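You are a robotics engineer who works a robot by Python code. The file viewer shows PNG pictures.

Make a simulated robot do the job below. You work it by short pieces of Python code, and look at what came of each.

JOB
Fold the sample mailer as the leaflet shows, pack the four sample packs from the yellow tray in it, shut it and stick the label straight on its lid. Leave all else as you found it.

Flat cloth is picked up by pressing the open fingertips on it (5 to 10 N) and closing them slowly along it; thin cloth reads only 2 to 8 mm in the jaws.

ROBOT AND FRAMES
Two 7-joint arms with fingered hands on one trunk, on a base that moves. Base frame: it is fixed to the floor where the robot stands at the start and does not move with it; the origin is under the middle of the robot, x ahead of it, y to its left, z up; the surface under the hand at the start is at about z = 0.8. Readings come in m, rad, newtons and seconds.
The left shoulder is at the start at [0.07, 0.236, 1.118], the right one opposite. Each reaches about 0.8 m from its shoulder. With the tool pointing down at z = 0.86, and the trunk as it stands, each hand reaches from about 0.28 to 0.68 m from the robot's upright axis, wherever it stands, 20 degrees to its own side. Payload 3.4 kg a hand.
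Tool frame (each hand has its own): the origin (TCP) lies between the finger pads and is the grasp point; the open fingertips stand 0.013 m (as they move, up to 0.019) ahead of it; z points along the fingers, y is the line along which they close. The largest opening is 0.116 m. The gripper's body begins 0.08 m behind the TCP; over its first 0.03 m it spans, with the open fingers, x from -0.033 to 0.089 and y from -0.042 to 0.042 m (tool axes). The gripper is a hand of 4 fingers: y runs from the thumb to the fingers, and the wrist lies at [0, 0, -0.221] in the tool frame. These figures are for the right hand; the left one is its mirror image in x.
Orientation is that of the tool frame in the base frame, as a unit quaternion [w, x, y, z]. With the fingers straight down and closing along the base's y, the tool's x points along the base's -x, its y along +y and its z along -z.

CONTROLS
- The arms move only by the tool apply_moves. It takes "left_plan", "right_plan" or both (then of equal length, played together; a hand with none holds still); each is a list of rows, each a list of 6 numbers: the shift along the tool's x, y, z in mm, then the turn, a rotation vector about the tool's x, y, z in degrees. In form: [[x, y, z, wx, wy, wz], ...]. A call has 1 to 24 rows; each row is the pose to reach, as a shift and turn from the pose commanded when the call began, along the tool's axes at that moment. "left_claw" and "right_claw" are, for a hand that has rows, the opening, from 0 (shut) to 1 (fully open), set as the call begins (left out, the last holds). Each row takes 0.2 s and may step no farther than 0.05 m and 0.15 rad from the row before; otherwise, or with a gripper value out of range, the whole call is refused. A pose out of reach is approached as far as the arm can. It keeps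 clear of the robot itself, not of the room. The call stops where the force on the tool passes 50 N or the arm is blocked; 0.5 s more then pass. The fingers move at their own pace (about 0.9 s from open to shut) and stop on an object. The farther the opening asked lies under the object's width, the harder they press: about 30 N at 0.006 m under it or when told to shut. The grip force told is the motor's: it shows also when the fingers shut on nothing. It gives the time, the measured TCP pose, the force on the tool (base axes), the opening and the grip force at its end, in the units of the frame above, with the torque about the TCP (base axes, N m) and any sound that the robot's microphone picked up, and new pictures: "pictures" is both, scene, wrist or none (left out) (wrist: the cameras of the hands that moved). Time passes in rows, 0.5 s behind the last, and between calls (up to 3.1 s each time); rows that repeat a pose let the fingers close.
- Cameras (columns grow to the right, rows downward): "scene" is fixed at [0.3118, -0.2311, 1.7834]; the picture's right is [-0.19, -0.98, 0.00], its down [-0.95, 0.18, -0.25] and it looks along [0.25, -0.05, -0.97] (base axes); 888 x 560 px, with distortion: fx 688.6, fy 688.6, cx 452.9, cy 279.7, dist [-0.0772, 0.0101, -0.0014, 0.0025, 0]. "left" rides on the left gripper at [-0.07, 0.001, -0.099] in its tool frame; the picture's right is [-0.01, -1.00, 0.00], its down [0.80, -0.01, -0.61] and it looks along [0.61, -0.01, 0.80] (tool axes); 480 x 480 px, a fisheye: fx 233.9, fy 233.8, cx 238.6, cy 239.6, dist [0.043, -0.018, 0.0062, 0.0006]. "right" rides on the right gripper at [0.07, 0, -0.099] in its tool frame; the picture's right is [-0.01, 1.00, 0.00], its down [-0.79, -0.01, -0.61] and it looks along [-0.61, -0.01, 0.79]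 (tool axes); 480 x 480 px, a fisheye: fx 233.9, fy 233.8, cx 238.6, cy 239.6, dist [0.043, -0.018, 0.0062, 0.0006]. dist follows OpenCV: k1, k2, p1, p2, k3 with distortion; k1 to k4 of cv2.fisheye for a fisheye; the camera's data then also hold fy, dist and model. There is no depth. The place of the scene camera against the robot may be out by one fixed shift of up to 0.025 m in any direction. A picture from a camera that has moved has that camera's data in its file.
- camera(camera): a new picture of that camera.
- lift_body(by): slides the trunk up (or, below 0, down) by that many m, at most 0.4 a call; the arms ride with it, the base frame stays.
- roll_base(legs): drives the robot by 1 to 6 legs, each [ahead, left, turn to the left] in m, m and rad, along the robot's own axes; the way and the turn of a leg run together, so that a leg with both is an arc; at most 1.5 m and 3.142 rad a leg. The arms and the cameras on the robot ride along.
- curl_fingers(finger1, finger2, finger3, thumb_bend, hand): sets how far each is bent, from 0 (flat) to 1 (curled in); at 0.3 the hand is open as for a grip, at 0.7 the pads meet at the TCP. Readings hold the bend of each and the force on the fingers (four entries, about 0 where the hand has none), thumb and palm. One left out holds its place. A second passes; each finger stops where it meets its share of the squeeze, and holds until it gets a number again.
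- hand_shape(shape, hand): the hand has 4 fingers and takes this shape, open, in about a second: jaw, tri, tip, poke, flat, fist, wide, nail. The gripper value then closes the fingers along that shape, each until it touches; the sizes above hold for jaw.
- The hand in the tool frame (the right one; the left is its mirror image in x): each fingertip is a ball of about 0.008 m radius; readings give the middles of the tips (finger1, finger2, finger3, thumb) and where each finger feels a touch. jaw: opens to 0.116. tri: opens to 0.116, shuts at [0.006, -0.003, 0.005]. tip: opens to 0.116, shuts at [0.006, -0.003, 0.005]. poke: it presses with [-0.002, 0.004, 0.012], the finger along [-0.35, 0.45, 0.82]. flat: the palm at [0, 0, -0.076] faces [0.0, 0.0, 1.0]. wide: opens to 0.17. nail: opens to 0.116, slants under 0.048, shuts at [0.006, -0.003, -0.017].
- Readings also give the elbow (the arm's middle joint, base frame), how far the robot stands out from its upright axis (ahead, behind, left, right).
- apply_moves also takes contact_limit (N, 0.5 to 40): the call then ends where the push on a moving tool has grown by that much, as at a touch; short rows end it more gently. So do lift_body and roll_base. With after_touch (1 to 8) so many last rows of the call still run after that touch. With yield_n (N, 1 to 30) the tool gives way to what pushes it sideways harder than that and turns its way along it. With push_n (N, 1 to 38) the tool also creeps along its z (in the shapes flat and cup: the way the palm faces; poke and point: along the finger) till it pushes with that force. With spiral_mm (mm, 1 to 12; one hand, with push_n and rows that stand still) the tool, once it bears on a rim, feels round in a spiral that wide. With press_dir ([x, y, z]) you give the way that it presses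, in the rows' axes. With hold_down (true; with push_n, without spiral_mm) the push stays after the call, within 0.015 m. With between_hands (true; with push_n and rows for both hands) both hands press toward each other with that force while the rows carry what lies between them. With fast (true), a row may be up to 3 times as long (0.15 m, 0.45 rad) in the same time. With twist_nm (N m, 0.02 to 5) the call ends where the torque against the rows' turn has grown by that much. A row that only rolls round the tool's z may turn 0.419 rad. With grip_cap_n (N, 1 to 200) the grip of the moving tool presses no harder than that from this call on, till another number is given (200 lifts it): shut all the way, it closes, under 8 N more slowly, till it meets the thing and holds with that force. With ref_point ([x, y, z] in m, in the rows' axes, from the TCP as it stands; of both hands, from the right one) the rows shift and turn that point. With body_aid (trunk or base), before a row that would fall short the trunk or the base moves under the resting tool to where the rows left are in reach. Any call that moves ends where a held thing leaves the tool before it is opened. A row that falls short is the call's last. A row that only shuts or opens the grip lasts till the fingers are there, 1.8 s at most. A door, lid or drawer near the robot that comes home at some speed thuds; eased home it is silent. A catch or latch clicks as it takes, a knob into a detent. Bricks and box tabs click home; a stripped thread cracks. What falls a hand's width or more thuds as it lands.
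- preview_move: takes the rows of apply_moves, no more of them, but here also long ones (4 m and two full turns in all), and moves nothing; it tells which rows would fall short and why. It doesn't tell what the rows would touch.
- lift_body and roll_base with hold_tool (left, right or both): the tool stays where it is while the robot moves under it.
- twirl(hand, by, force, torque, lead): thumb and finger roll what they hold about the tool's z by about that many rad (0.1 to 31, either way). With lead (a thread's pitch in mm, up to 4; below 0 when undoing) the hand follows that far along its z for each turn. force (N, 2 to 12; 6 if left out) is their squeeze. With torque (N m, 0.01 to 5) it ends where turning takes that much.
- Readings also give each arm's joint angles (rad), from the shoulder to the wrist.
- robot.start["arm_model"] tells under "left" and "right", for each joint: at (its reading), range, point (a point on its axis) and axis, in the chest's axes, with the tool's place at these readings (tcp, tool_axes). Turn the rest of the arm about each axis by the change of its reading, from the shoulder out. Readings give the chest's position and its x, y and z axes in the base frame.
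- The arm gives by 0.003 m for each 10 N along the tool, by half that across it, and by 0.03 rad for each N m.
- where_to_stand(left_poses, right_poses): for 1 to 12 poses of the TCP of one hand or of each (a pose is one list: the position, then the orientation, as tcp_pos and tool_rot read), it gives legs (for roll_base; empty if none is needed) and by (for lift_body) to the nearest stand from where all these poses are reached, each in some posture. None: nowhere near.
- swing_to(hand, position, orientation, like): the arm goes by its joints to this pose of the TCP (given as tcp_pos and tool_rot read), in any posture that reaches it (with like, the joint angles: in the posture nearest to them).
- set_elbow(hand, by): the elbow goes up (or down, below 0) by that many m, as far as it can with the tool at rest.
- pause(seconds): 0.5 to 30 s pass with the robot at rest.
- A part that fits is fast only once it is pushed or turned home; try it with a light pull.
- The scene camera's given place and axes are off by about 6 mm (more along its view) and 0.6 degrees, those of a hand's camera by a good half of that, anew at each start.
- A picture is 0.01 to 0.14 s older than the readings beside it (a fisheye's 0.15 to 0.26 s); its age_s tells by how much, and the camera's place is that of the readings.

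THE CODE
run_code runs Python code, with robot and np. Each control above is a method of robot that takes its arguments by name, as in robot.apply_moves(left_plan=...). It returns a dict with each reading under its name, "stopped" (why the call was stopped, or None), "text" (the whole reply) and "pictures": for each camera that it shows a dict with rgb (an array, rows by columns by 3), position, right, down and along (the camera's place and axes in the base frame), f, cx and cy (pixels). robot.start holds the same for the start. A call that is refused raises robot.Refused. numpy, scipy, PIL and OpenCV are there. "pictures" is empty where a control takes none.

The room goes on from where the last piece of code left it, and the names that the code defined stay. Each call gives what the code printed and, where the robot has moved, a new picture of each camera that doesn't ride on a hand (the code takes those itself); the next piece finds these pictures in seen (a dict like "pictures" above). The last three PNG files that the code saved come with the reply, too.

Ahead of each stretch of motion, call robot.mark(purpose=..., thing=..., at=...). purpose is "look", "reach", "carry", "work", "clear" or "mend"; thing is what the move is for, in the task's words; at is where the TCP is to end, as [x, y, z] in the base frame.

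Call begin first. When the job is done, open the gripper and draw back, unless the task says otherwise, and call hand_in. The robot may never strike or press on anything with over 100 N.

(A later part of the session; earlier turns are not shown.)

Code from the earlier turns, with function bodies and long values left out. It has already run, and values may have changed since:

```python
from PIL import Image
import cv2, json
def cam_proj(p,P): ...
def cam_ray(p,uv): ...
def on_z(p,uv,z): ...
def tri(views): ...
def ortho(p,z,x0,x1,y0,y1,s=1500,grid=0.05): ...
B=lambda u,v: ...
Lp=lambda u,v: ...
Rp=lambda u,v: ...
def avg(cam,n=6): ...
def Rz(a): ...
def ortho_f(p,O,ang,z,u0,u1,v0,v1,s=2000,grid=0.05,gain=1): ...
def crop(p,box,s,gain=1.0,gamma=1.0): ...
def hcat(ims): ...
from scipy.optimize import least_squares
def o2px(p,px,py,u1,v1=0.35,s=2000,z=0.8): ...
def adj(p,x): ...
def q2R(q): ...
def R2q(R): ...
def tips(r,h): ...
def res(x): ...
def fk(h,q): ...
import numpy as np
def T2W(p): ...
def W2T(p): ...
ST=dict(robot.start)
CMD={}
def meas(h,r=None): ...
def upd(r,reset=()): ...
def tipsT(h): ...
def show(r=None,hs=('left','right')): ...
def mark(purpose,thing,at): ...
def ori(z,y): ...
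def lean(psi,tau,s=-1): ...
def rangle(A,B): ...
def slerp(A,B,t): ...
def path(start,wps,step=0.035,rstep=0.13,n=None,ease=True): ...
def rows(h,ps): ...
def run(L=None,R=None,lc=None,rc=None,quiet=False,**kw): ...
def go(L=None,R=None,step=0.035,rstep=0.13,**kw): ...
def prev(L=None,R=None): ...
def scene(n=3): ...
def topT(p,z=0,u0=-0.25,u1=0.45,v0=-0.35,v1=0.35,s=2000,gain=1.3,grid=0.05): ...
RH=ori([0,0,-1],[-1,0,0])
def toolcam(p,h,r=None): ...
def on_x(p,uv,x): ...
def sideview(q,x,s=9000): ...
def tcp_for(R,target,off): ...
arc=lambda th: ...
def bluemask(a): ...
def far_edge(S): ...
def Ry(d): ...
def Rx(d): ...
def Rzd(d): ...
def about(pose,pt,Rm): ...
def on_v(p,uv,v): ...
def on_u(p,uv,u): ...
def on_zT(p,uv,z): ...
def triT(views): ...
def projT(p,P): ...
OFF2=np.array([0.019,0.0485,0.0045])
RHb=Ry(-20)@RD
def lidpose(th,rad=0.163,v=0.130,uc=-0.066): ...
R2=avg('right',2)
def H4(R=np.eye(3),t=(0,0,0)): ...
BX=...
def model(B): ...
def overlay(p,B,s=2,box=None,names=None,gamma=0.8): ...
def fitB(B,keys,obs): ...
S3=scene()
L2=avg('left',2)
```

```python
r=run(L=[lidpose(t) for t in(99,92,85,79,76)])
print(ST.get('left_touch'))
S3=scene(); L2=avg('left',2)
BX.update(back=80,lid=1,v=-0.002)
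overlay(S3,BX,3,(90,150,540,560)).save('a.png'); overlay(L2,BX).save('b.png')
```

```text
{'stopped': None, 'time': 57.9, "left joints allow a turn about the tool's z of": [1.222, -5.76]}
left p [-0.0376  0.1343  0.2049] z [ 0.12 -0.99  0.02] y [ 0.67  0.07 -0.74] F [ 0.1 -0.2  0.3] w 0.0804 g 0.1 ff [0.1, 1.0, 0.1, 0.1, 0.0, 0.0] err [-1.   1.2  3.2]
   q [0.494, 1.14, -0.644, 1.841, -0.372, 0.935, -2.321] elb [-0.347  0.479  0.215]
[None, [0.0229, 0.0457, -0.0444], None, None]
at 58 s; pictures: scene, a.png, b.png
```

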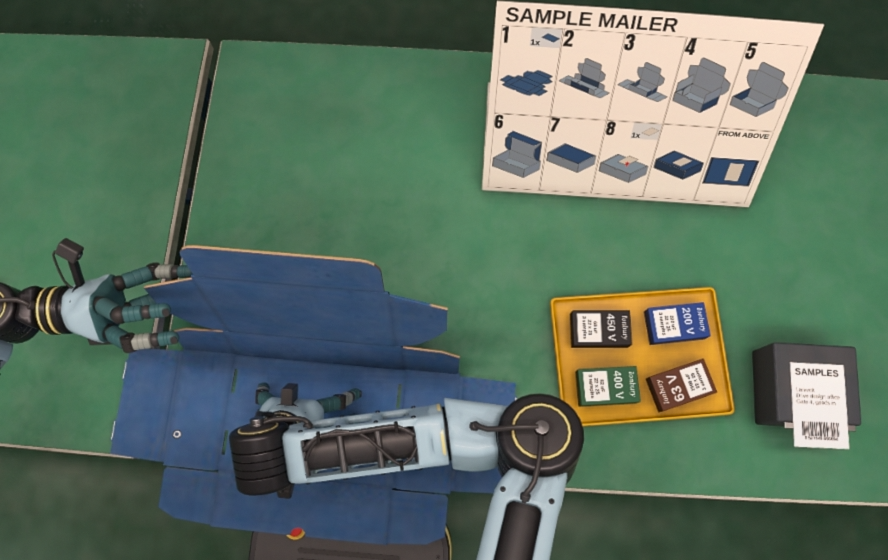

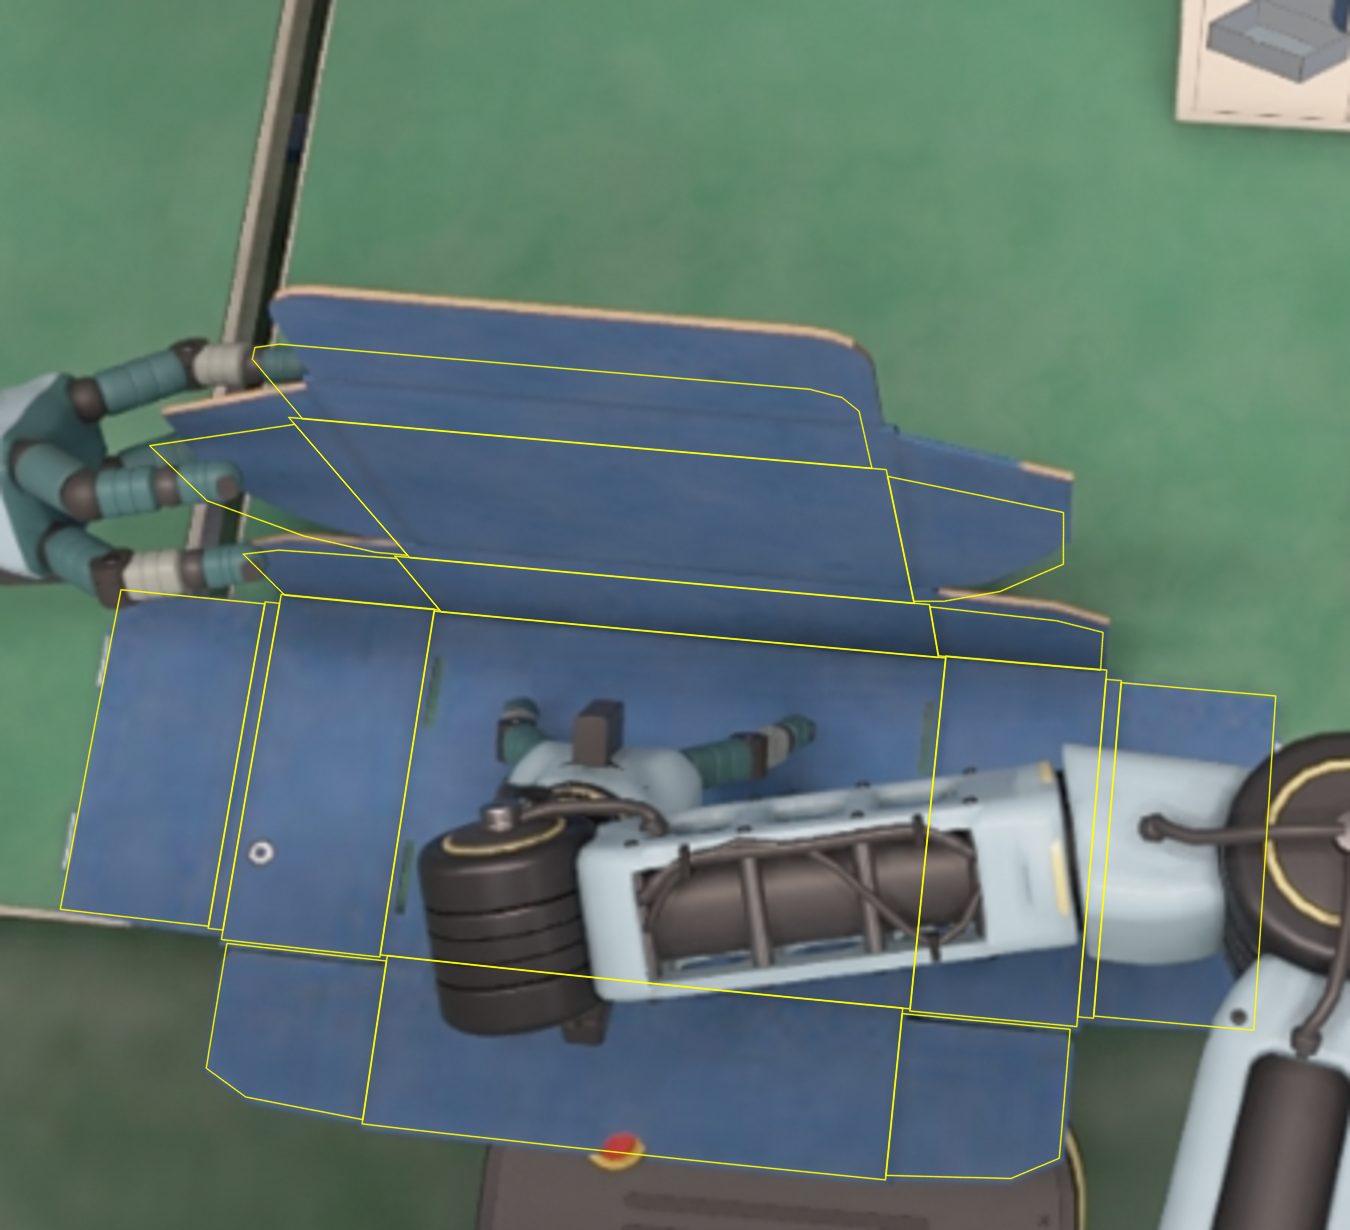

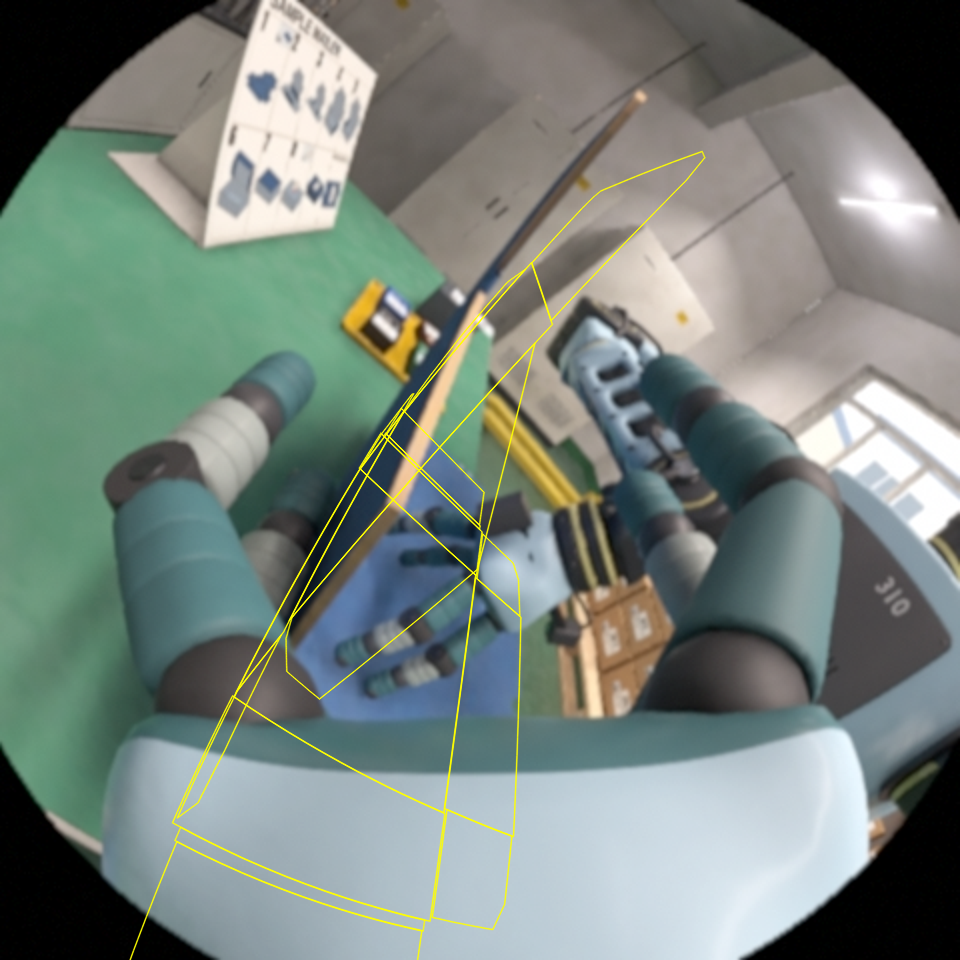

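```python
mark('clear','mailer lid',lidpose(48,v=0.215)[0])
r=run(L=[lidpose(72),lidpose(65),lidpose(58,v=0.135),lidpose(52,v=0.15),lidpose(48,v=0.18),lidpose(46,v=0.205),lidpose(46,v=0.215)])
print(ST.get('left_touch'))
S3=scene(); L2=avg('left',2)
BX.update(back=52,lid=0,v=-0.001)
overlay(S3,BX,3,(90,150,540,560)).save('a.png'); overlay(L2,BX).save('b.png')
```

```text
{'stopped': None, 'time': 60.0, "left joints allow a turn about the tool's z of": [1.047, -5.411]}
left p [0.0527 0.2194 0.1669] z [ 0.12 -0.99 -0.02] y [ 0.4   0.07 -0.91] F [-0.2  0.4  0.8] w 0.0805 g 0.1 ff [0.1, 0.0, 0.0, 0.1, 0.0, 0.1] err [1.2 1.3 6.8]
   q [0.798, 0.909, -0.777, 1.166, -0.473, 1.354, -2.044] elb [-0.28   0.441  0.202]
[None, [0.0229, 0.0457, -0.0444], None, None]
at 60 s; pictures: scene, a.png, b.png
```

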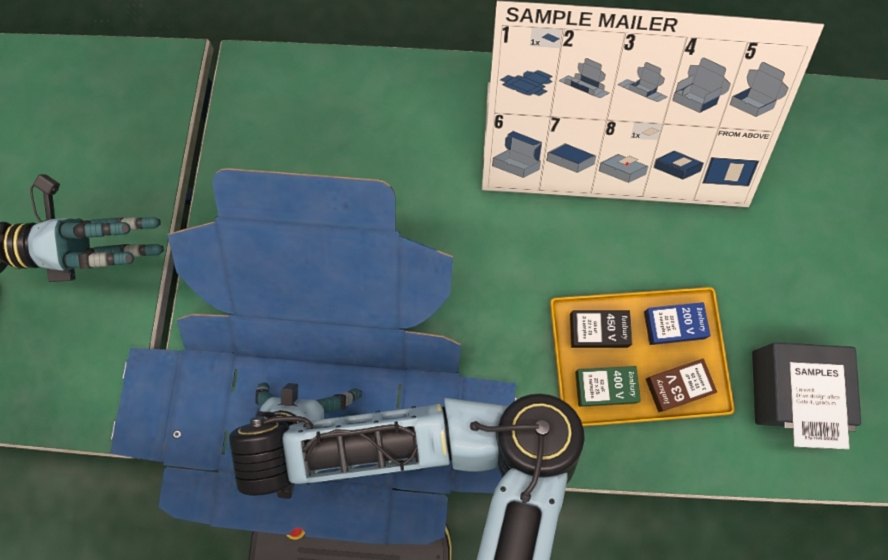

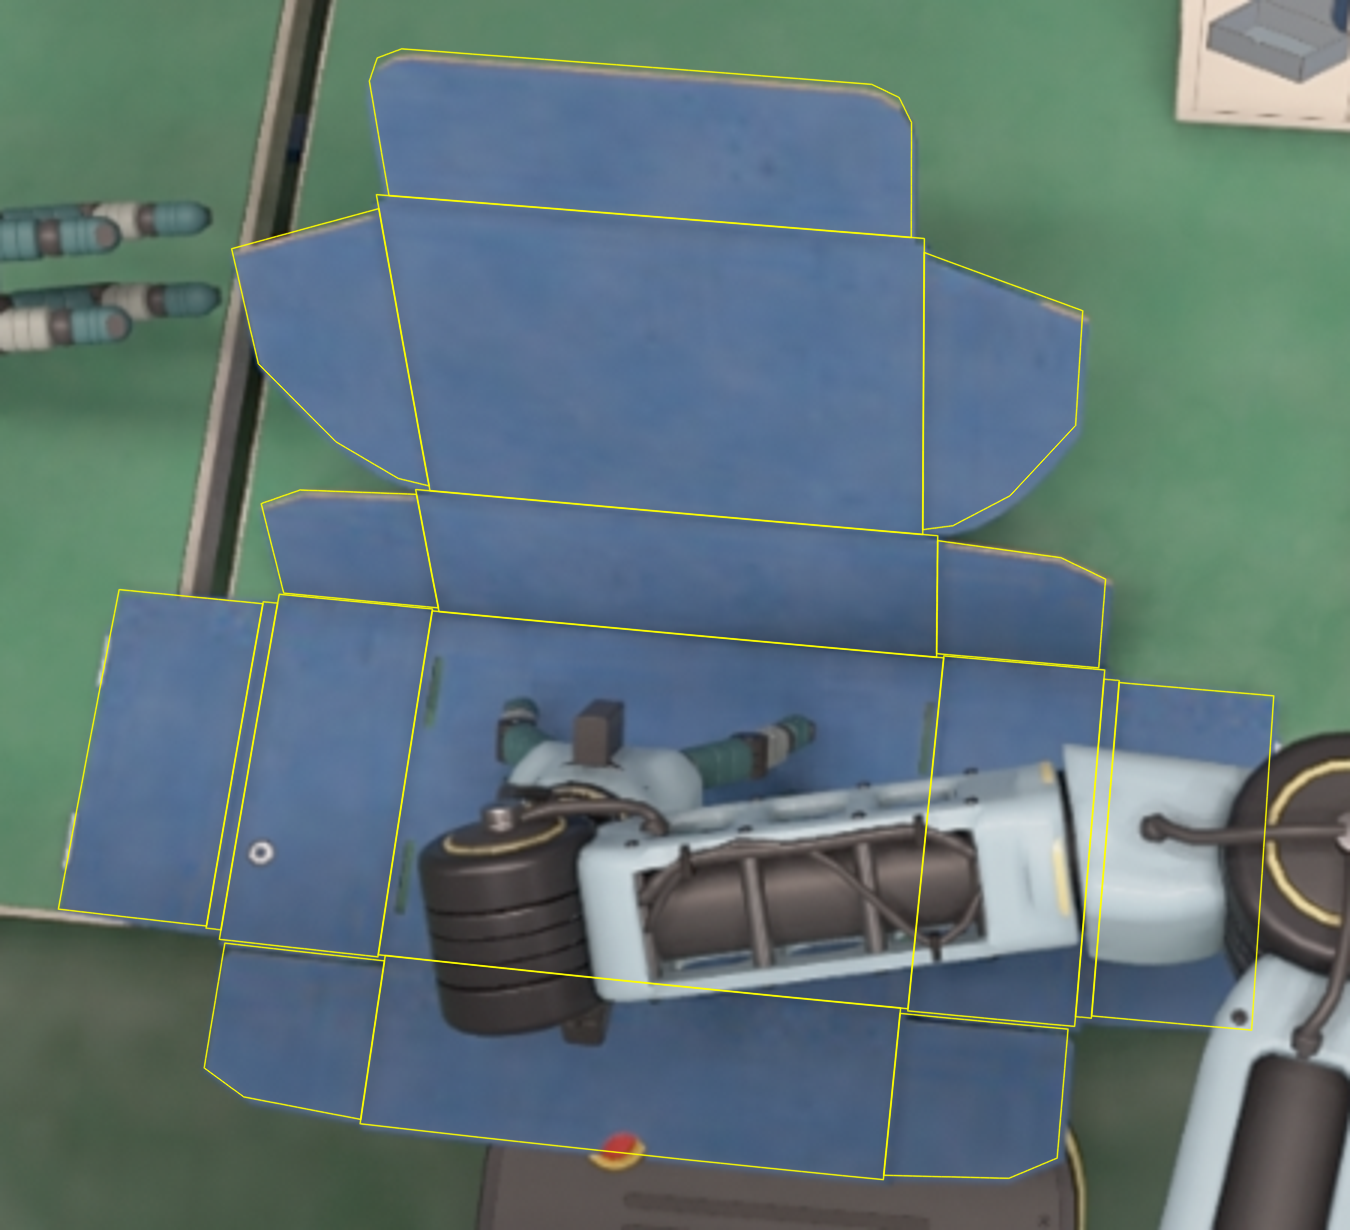

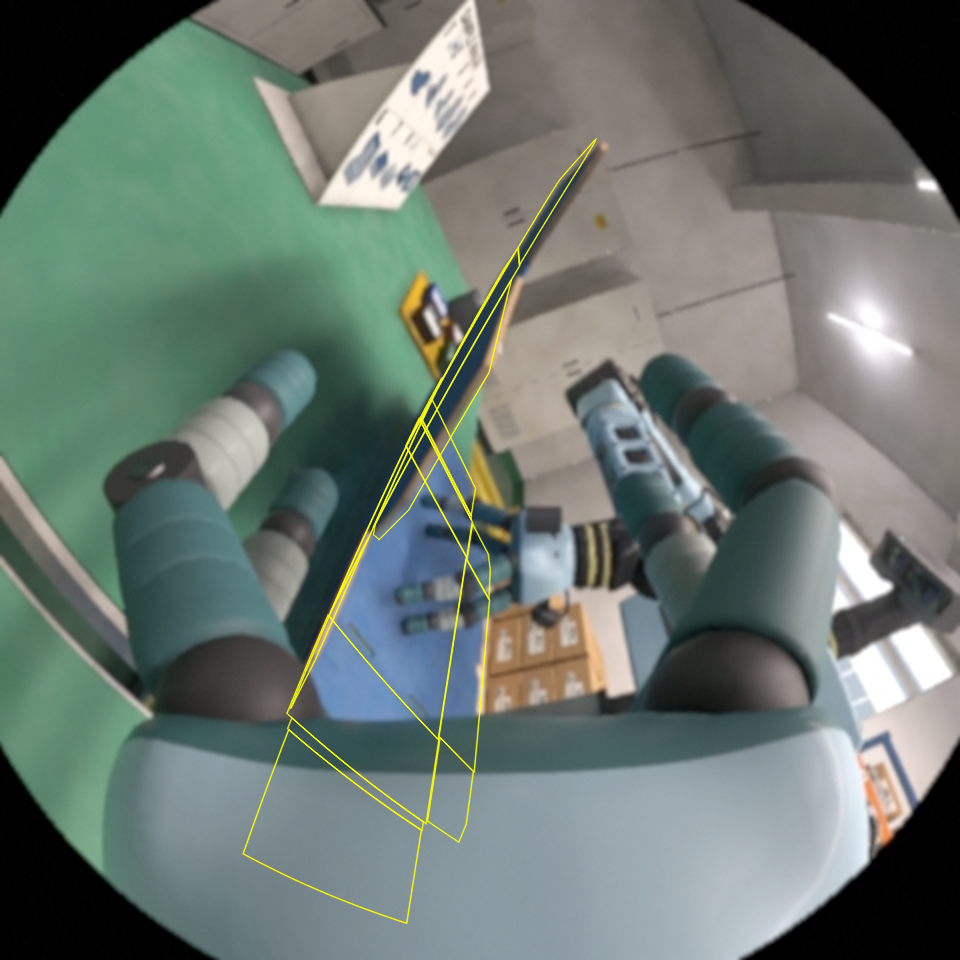

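```python
def upd(r,reset=()):
    for h in('left','right'):
        if h+'_tcp_pos' in r: ST.pop(h+'_touch',None)
    for k,v in r.items():
        if k not in('pictures',): ST[k]=v
    for h in reset: CMD[h]=meas(h)
def hand_sph(h,w,shape='jaw'):
    "spheres (x,y,z,r) in the tool frame"
    S=[]; ty=w/2+0.008; tz=-0.017 if (shape=='nail' and w<0.048) else 0.005
    m=np.array([0.026,-0.085]); t=np.array([ty,tz]); d=np.linalg.norm(t-m); l1,l2=0.052,0.048
    a=np.arctan2(t[0]-m[0],t[1]-m[1])+np.arccos(np.clip((l1*l1+d*d-l2*l2)/(2*l1*d),-1,1)); k=m+l1*np.array([np.sin(a),np.cos(a)])
    for sx in(1,-1):
        for sy in(1,-1):
            for f,rr in((0,.008),(.2,.0085),(.4,.009),(.7,.0105),(1,.012)): p=t+(k-t)*f; S.append((sx*.019,sy*p[0],p[1],rr))
            for f in(.33,.66,1): p=k+(m-k)*f; S.append((sx*.019,sy*p[0],p[1],.012))
            for z in(-.09,-.115): S.append((sx*.023,sy*.032,z,.011))
    c=1 if h=='right' else -1
    S+=[(c*.074,0,-.099,.019),(c*.055,0,-.108,.008),(-c*.042,0,-.095,.012),(-c*.042,0,-.115,.012),(0,0,-.14,.034),(0,0,-.17,.036),(0,0,-.221,.052)]
    return np.array(S)
def sph_at(h,pose,w,shape='jaw'):
    S=hand_sph(h,w,shape); return pose[0]+S[:,:3]@pose[1].T,S[:,3]
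def poly_dist(P,poly):
    n=np.cross(poly[1]-poly[0],poly[-1]-poly[0]); n/=np.linalg.norm(n)
    hgt=(P-poly[0])@n; Q=P-hgt[:,None]*n; inside=np.ones(len(P),bool); de=np.full(len(P),9.)
    for i in range(len(poly)):
        a,b=poly[i],poly[(i+1)%len(poly)]; e=b-a
        inside&=(np.cross(e,Q-a)@n)>=0
        t=np.clip((P-a)@e/(e@e),0,1); de=np.minimum(de,np.linalg.norm(P-a-t[:,None]*e,axis=1))
    return np.where(inside,np.abs(hgt),de)
def clear(h,pose,w,B,shape='jaw',thr=0.012):
    P,rr=sph_at(h,pose,w,shape); o={}
    for n,poly in model(B).items():
        d=poly_dist(P,poly)-rr-0.0012; i=d.argmin()
        if d[i]<thr: o[n]=(round(d[i]*1000),int(i))
    on=P[:,0]>-0.235
    if on.any():
        d=(P[on,2]-rr[on]).min()
        if d<thr: o['table']=round(d*1000)
    return o
def pushlid(th,v=0.10,r=0.145,gap=0.0):
    t=np.radians(th); e=np.array([np.cos(t),0,np.sin(t)]); n=np.array([np.sin(t),0,-np.cos(t)])
    rho=np.radians(np.interp(th,[50,80,137],[-8,-3,40])); be=np.radians(np.interp(th,[50,85],[0,17]))
    c=np.array([np.cos(rho),0,np.sin(rho)]); z=np.array([0,-np.cos(be),0])-c*np.sin(be); R=ori(z,np.cross(z,-c))
    S=hand_sph('left',0.0); P=S[:,:3]@R.T; m=P[:,1]+0.10<0.19
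    off=(S[m,3]-P[m]@n).max()+0.0012
    return (np.array([-0.066,v,0.001])+r*e+(off+gap)*n-[0,0,0.004],R)
for th in(52,60,75,90,105,120,137):
    p=pushlid(th); b=dict(BX,back=th); print(th,p[0],clear('left',(p[0]+[0,0,.004],p[1]),0,b),clear('right',(np.array([-0.15,-0.258,0.014]),RH),0.116,b,thr=0.03))
prev(L=[pushlid(52,0.215,gap=0.015),pushlid(52,gap=0.012)]+[pushlid(t) for t in(60,75,90,105,120,137)])
prev(R=[([-0.135,0,0.04],RHb),([-0.15,-0.258,0.035],RH),([-0.15,-0.258,0.014],RH)])
```

```text
52 [0.0605 0.1    0.0821] {'lid': (7, 13), 'dL': (0, 14)} {'ebR': (27, 30), 'sR': (21, 30), 's1R': (14, 30), 's2R': (-1, 0), 'table': 1}
60 [0.0432 0.1    0.1014] {'lid': (6, 13), 'dL': (0, 14)} {'ebR': (27, 30), 'sR': (21, 30), 's1R': (14, 30), 's2R': (-1, 0), 'table': 1}
75 [0.0018 0.1    0.1289] {'lid': (0, 12), 'dL': (0, 12)} {'ebR': (26, 30), 'sR': (21, 30), 's1R': (14, 30), 's2R': (-1, 0), 'table': 1}
90 [-0.0366  0.1     0.142 ] {'lid': (-2, 10), 'dL': (1, 12)} {'ebR': (26, 30), 'sR': (21, 30), 's1R': (14, 30), 's2R': (-1, 0), 'table': 1}
105 [-0.0756  0.1     0.1446] {'lid': (-2, 10), 'dL': (2, 12)} {'dR': (27, 46), 'ebR': (21, 34), 'sR': (21, 30), 's1R': (14, 30), 's2R': (-1, 0), 'table': 1}
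120 [-0.1132  0.1     0.1372] {'lid': (-1, 0), 'dL': (1, 2)} {'dR': (17, 43), 'ebR': (20, 34), 'sR': (21, 30), 's1R': (14, 30), 's2R': (-1, 0), 'table': 1}
137 [-0.1518  0.1     0.1176] {'lid': (-1, 0), 'dL': (1, 2)} {'ebR': (23, 31), 'sR': (21, 30), 's1R': (14, 30), 's2R': (-1, 0), 'table': 1}
left hand would fall short: row 1 (row 1: the arm is stretched; short by 0.012 m and 0.07 rad; another posture of the arm reaches the last pose; with body_aid the robot looks for a place from which the rows are in reach)
left fingertips at the last pose, as now bent (base frame): [[0.478, 0.034, 0.897], [0.454, 0.051, 0.873], [0.393, 0.067, 0.947], [0.417, 0.05, 0.971]]
every row is in reach
right fingertips at the last pose, as now bent (base frame): [[0.276, -0.292, 0.806], [0.286, -0.255, 0.806], [0.414, -0.29, 0.807], [0.403, -0.326, 0.806]]
at 60 s; pictures: scene
```

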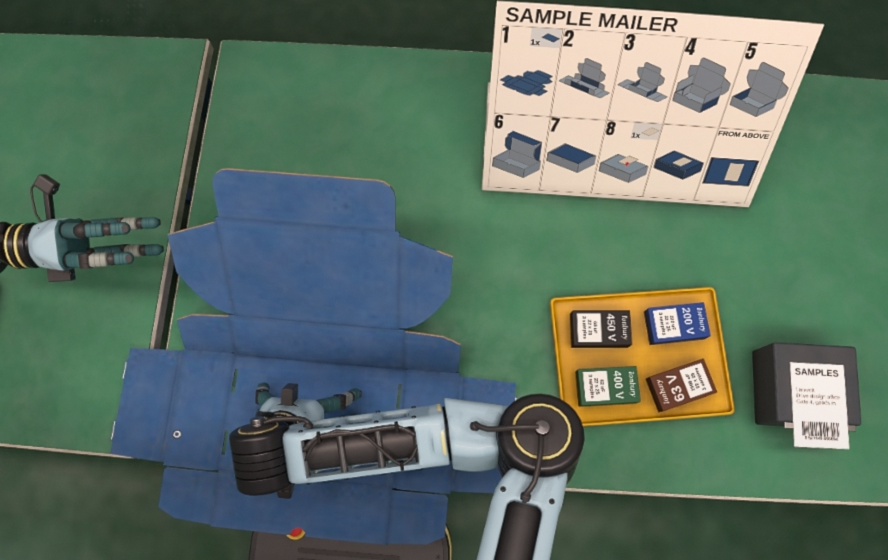

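```python
BX.update(back=52.5)
e2=pushlid(52.5,0.105,gap=0.008)
Re=Rx(8)@Rzd(8)@e2[1]
e1=(e2[0]+[0.004,0.095,-0.008],Re)
wl=[((CMD['left'][0]+e1[0])/2+[0.005,0.008,-0.01],slerp(CMD['left'][1],Re,.5)),e1,(e2[0]+[0.003,0.045,-0.005],slerp(Re,e2[1],.6)),e2]
PL=path(CMD['left'],wl,0.02,0.1)
for i,p in enumerate(PL): print(i,p[0],clear('left',(p[0]+[0,0,.005],p[1]),max(0,0.116-0.026*(i+1)),BX))
wr=[([-0.137,-0.005,0.042],RHb),([-0.155,-0.15,0.045],slerp(RHb,RH,.6)),([-0.151,-0.258,0.026],RH)]
PR=path(CMD['right'],wr,0.035,0.13)
for i,p in enumerate(PR): print(i,p[0],clear('right',p,0.116,BX))
prev(L=wl,R=wr)
```

```text
0 [0.0543 0.2179 0.1493] {}
1 [0.059  0.2175 0.1312] {}
2 [0.0637 0.2172 0.1131] {}
3 [0.0665 0.2136 0.0984] {}
4 [0.068  0.2077 0.0863] {}
5 [0.0695 0.2018 0.0741] {}
6 [0.0696 0.1868 0.0713] {}
7 [0.0693 0.1682 0.0725] {}
8 [0.0689 0.1495 0.0736] {}
9 [0.0676 0.131  0.0757] {'dL': (11, 14)}
10 [0.0664 0.1124 0.0777] {'dL': (9, 14)}
11 [0.0659 0.105  0.0786] {'dL': (8, 14)}
0 [-0.1365 -0.0044  0.0399] {}
1 [-0.1393 -0.0233  0.0424] {}
2 [-0.1417 -0.0429  0.0428] {}
3 [-0.1441 -0.0625  0.0432] {}
4 [-0.1466 -0.0821  0.0436] {}
5 [-0.149  -0.1017  0.044 ] {}
6 [-0.1514 -0.1213  0.0444] {}
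7 [-0.1539 -0.1409  0.0448] {}
8 [-0.1546 -0.1617  0.0429] {}
9 [-0.1538 -0.1836  0.0391] {}
10 [-0.1529 -0.2055  0.0352] {}
11 [-0.1521 -0.2274  0.0314] {}
12 [-0.1513 -0.2492  0.0275] {'s2R': (12, 0)}
13 [-0.151 -0.258  0.026] {'s2R': (11, 0)}
Traceback (most recent call last):
  File "code30", line 12, in <module>
    prev(L=wl,R=wr)
    ~~~~^^^^^^^^^^^
  File "code7", line 73, in prev
    print(robot.preview_move(**a)['text'])
          ~~~~~~~~~~~~~~~~~~^^^^^
Refused: give rows for one hand, or as many for the one as for the other
at 60 s; pictures: none, as the robot has not moved
```

```python
prev(L=wl); prev(R=wr)
mark('reach','mailer lid and side panel',e2[0])
r=robot.hand_shape(shape='jaw',hand='left'); upd(r)
r=run(L=PL,R=PR,lc=0.0)
mark('work','mailer side panel (hold down)',[-0.151,-0.258,0.014])
r=run(R=[(np.array([-0.151,-0.258,z]),RH) for z in np.arange(0.022,0.007,-0.003)],contact_limit=4)
r=run(R=[(CMD['right'][0],RH)]*3,push_n=18,hold_down=True)
print(ST['left_fingertips'])
S3=scene(); overlay(S3,BX,3,(90,150,540,560)).save('a.png')
```

```text
every row is in reach
left fingertips at the last pose, as now bent (base frame): [[0.661, -0.005, 0.835], [0.624, 0.005, 0.839], [0.636, 0.002, 0.936], [0.672, -0.008, 0.932]]
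every row is in reach
right fingertips at the last pose, as now bent (base frame): [[0.275, -0.292, 0.818], [0.285, -0.255, 0.818], [0.413, -0.29, 0.819], [0.402, -0.325, 0.818]]
{'stopped': None, 'time': 65.2, "left joints allow a turn about the tool's z of": [1.396, -5.061], "right joints allow a turn about the tool's z of": [5.061, -0.873]}
left p [0.0684 0.1017 0.0834] z [-0.02 -1.    0.  ] y [-0.12 -0.   -0.99] F [-0.1  0.2  0.1] w 0.0 g 3.0 ff [0.0, 0.1, 0.0, 0.0, 0.0, 0.0] err [ 2.5 -3.3  4.8]
   q [0.911, 0.513, -0.991, 0.773, -0.506, 1.424, -1.709] elb [-0.219  0.35   0.179]
right p [-0.1506 -0.2583  0.0221] z [ 0.01  0.   -1.  ] y [-1.    0.   -0.01] F [0.5 0.2 0.9] w 0.1157 g 0.1 ff [0.0, 0.0, 0.1, 0.0, 0.0, 0.0] err [ 0.4 -0.3 -3.9]
   q [1.382, 1.326, -1.642, 2.307, 1.36, -1.407, -2.145] elb [-0.338 -0.495  0.299]
{'stopped': "stopped in row 5 (right hand): the force on the tool changed by as much as was asked; the commanded pose now lies on the row's line, as far along as the tool got", 'time': 66.7, "right joints allow a turn about the tool's z of": [5.061, -0.873], 'stopped in row 5 (right hand)': "the force on the tool changed by as much as was asked; the commanded pose now lies on the row's line, as far along as the tool got"}
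right p [-0.1496 -0.2591  0.014 ] z [ 0.01  0.   -1.  ] y [-1.    0.   -0.01] F [0.4 0.  1.3] w 0.1157 g 0.0 ff [0.8, 0.4, 0.2, 0.0, 0.4, 0.0] err [0. 0. 0.]
   q [1.361, 1.319, -1.651, 2.299, 1.337, -1.389, -2.143] elb [-0.339 -0.492  0.297]
{'stopped': None, 'time': 67.7, "right joints allow a turn about the tool's z of": [5.061, -0.873]}
right p [-0.1498 -0.258   0.0122] z [-0. -0. -1.] y [-1.  0.  0.] F [ 0.7 -2.4 17. ] w 0.1159 g 0.1 ff [3.4, 5.5, 4.1, 0.0, 4.5, 0.0] err [0. 0. 0.]
   q [1.356, 1.306, -1.653, 2.285, 1.335, -1.395, -2.143] elb [-0.334 -0.49   0.296]
[[-0.0195, 0.0052, 0.0049], [0.019, 0.0071, 0.0036], [0.0195, -0.0032, 0.0039], [-0.0183, -0.0023, 0.0032]]
at 68 s; pictures: scene, a.png
```

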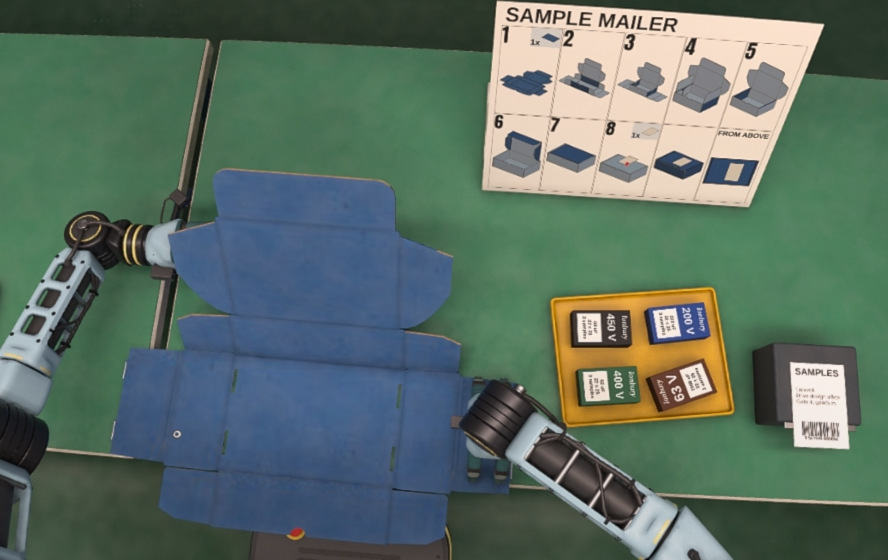

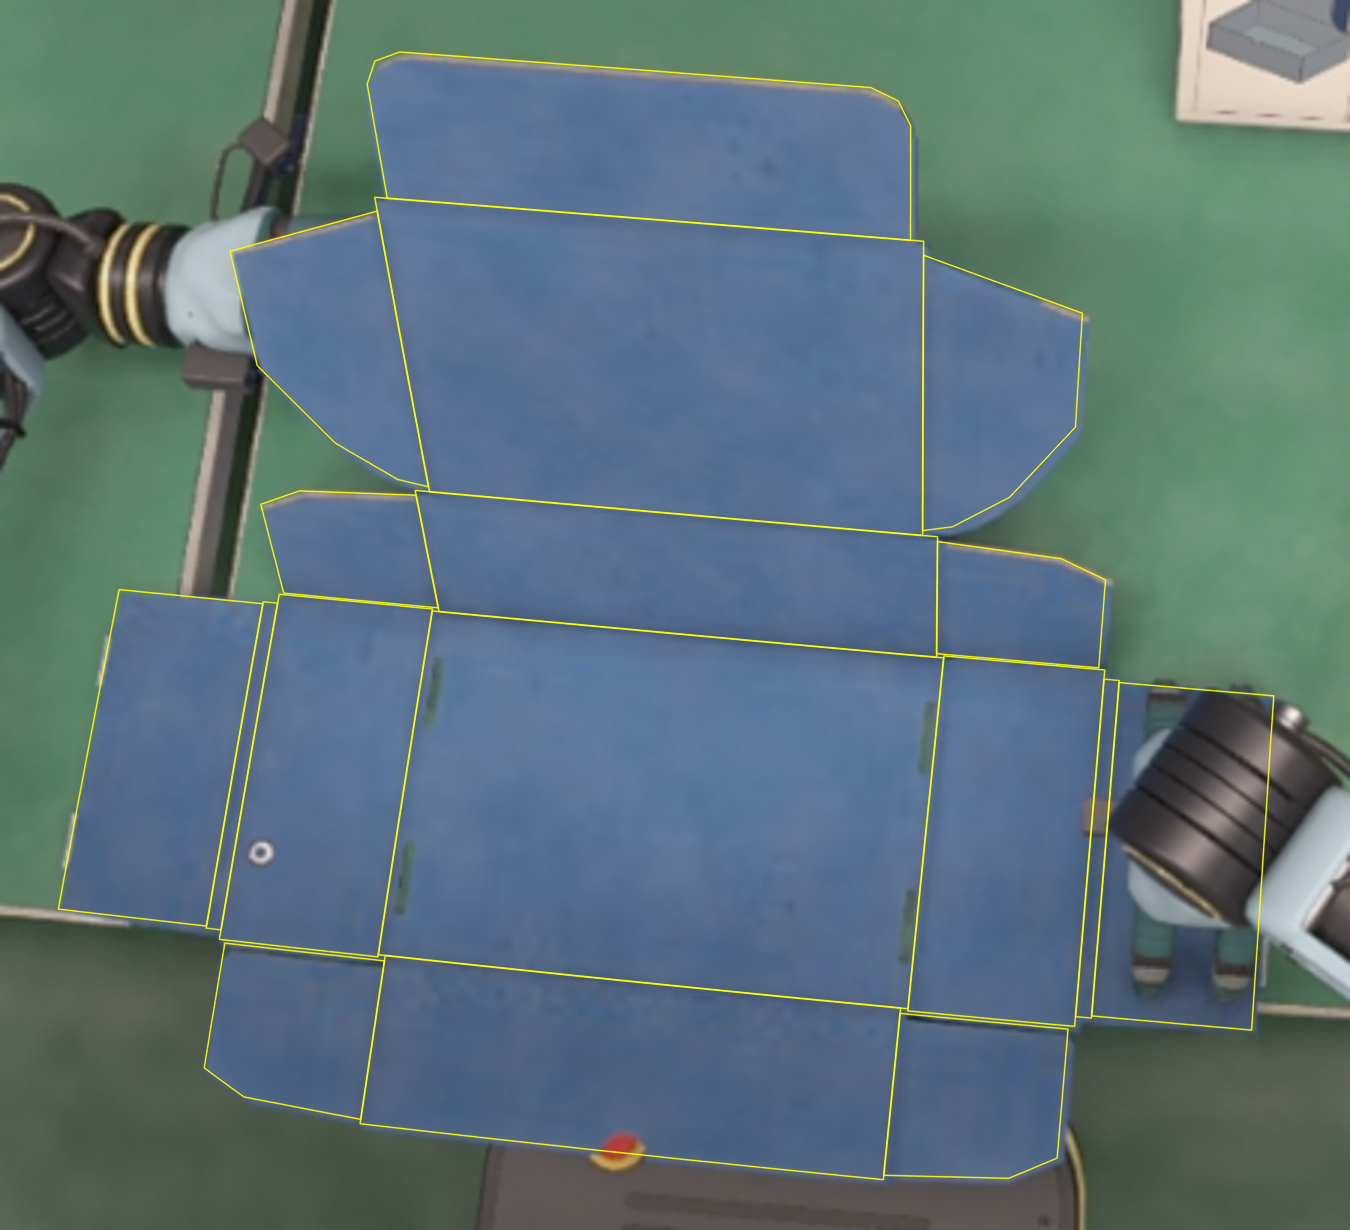

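```python
mark('work','mailer back wall',pushlid(137)[0])
r=run(L=[pushlid(t) for t in(52,57,64,72,80,88,96,104,112,120,127,133,137)])
print(ST.get('left_touch')); show(None,('right',))
S3=scene(); L2=avg('left',2); R2=avg('right',2)
BX.update(back=135,lid=5)
overlay(S3,BX,3,(90,150,540,560)).save('a.png'); hcat([overlay(L2,BX),overlay(R2,BX)]).save('b.png')
```

```text
{'stopped': None, 'time': 70.9, "left joints allow a turn about the tool's z of": [1.047, -5.585]}
left p [-0.1506  0.0976  0.1234] z [-0.22 -0.96 -0.19] y [ 0.65  0.01 -0.76] F [ 1.7 -0.4  0.7] w 0.0 g 30.4 ff [0.0, 0.1, 0.0, 0.0, 0.0, 0.1] err [ 1.3 -2.4  5.8]
   q [0.471, 1.162, -0.81, 1.974, -0.609, 1.098, -2.288] elb [-0.35   0.483  0.212]
None
right p [-0.1504 -0.2572  0.0123] z [-0. -0. -1.] y [-1. -0.  0.] F [-0.9 -0.8 18.3] w 0.1158 g 0.0 ff [4.2, 4.6, 4.8, 0.0, 4.4, 0.0] err [-0.6  0.8  0.1]
   q [1.354, 1.306, -1.653, 2.285, 1.333, -1.391, -2.149] elb [-0.334 -0.49   0.296]
at 71 s; pictures: scene, a.png, b.png
```

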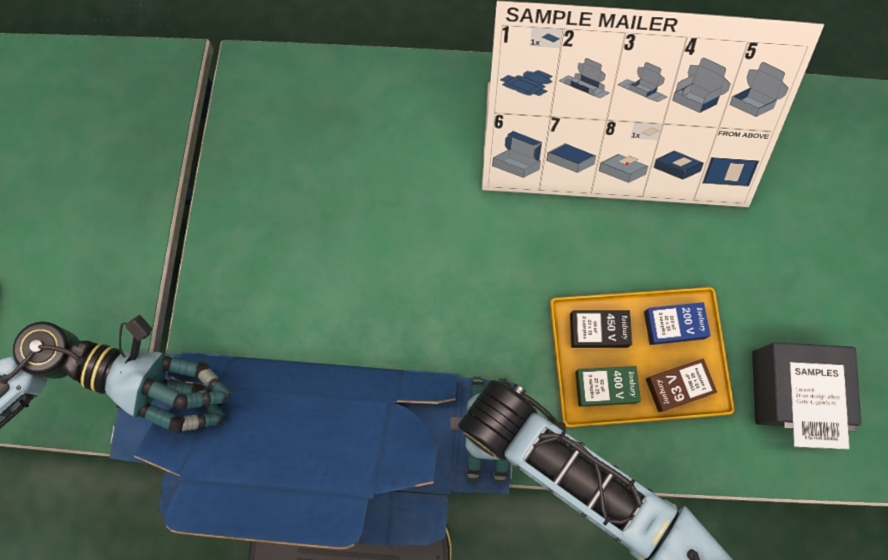

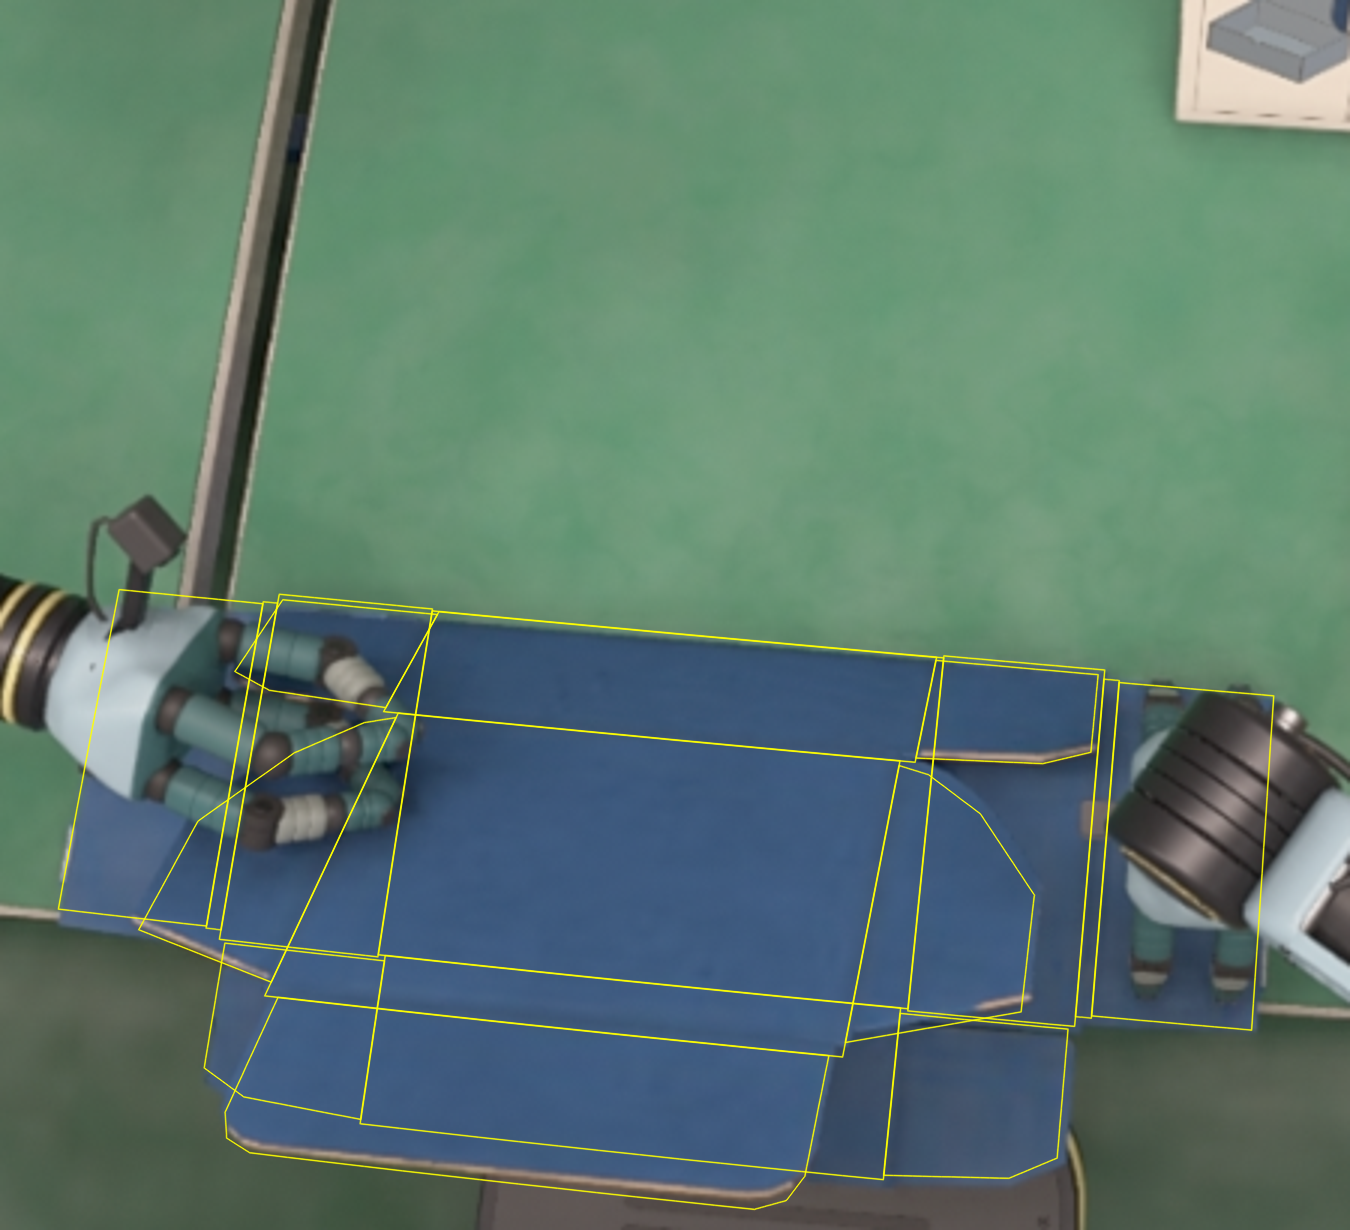

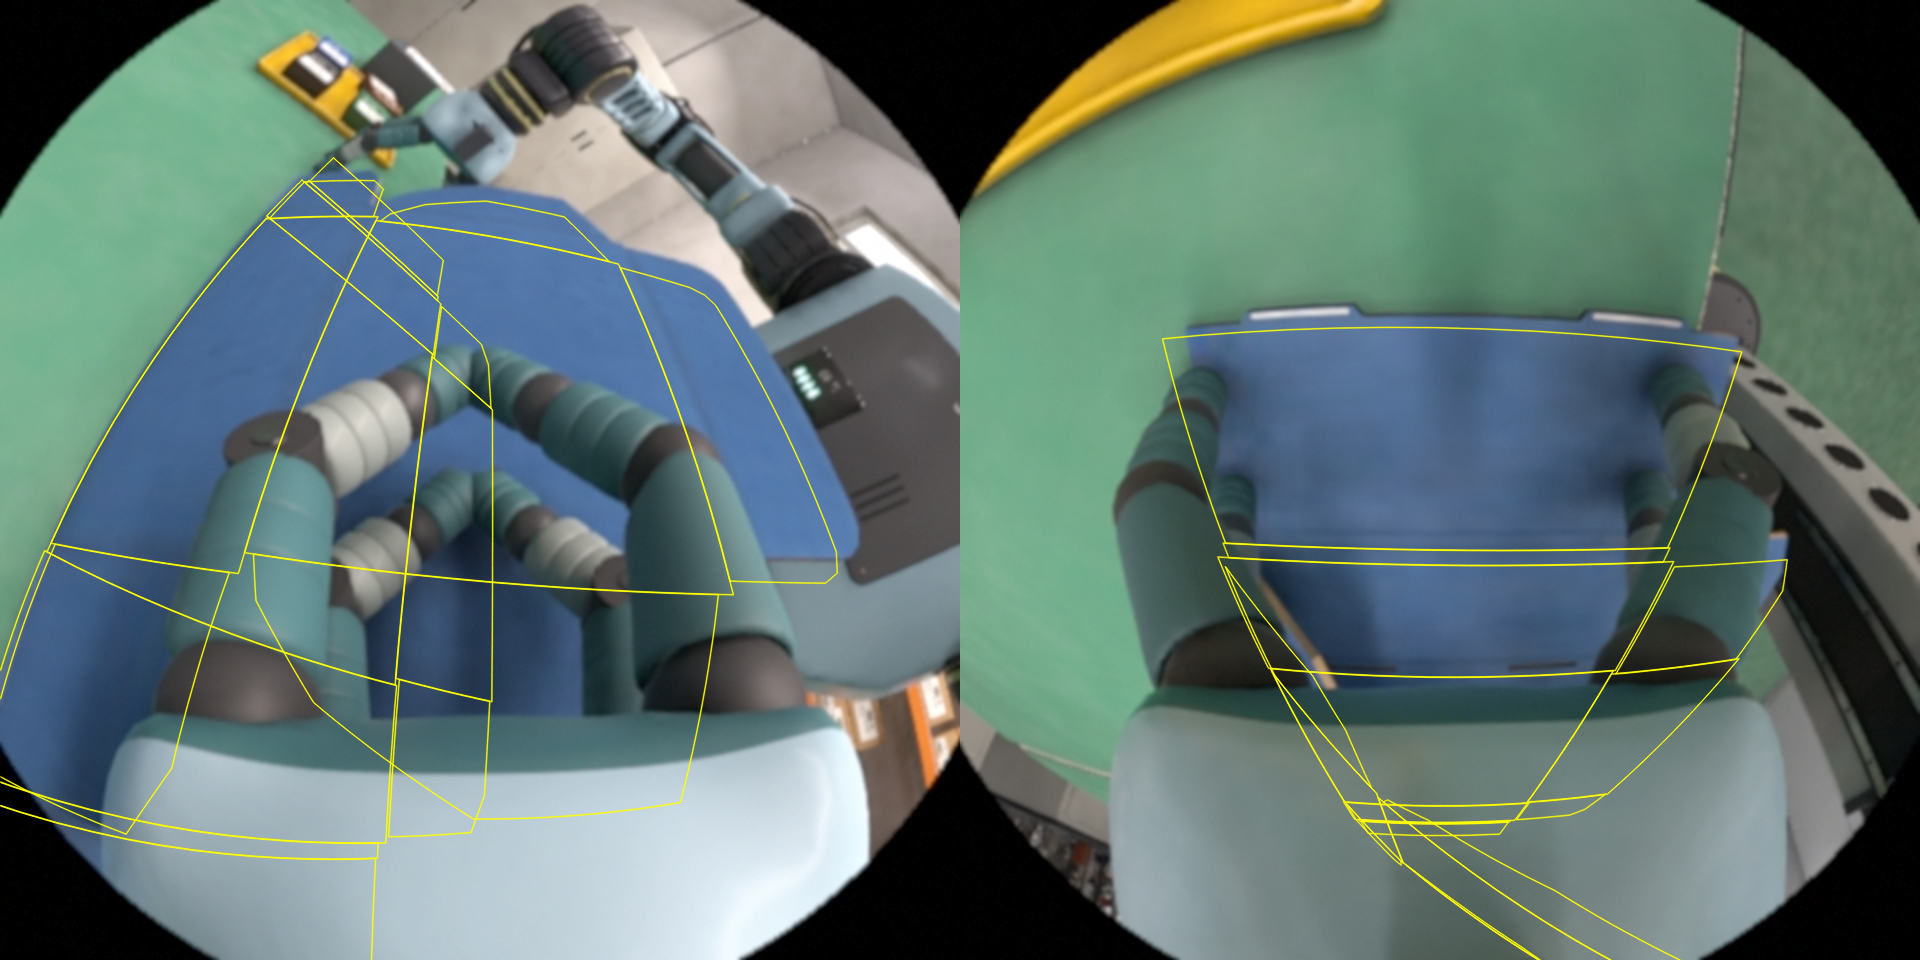

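```python
mark('clear','mailer back wall',pushlid(78)[0])
r=run(L=[pushlid(t) for t in(133,124,114,104,94,86,80,77)])
S3=scene(); L2=avg('left',2)
BX.update(back=85,lid=0,u=-0.152,a=-0.7)
overlay(S3,BX,3,(90,150,540,560)).save('a.png'); overlay(L2,BX).save('b.png')
```

```text
{'stopped': None, 'time': 73.5, "left joints allow a turn about the tool's z of": [1.571, -5.061]}
left p [-0.0018  0.0968  0.1367] z [-0.22 -0.97  0.01] y [-0.05  0.   -1.  ] F [-0.1  0.7 -0.2] w 0.0 g 30.5 ff [0.0, 0.0, 0.1, 0.0, 0.0, 0.0] err [ 2.5 -3.2  5.1]
   q [0.85, 0.684, -0.942, 1.171, -0.518, 1.452, -1.625] elb [-0.244  0.392  0.182]
at 74 s; pictures: scene, a.png, b.png
```

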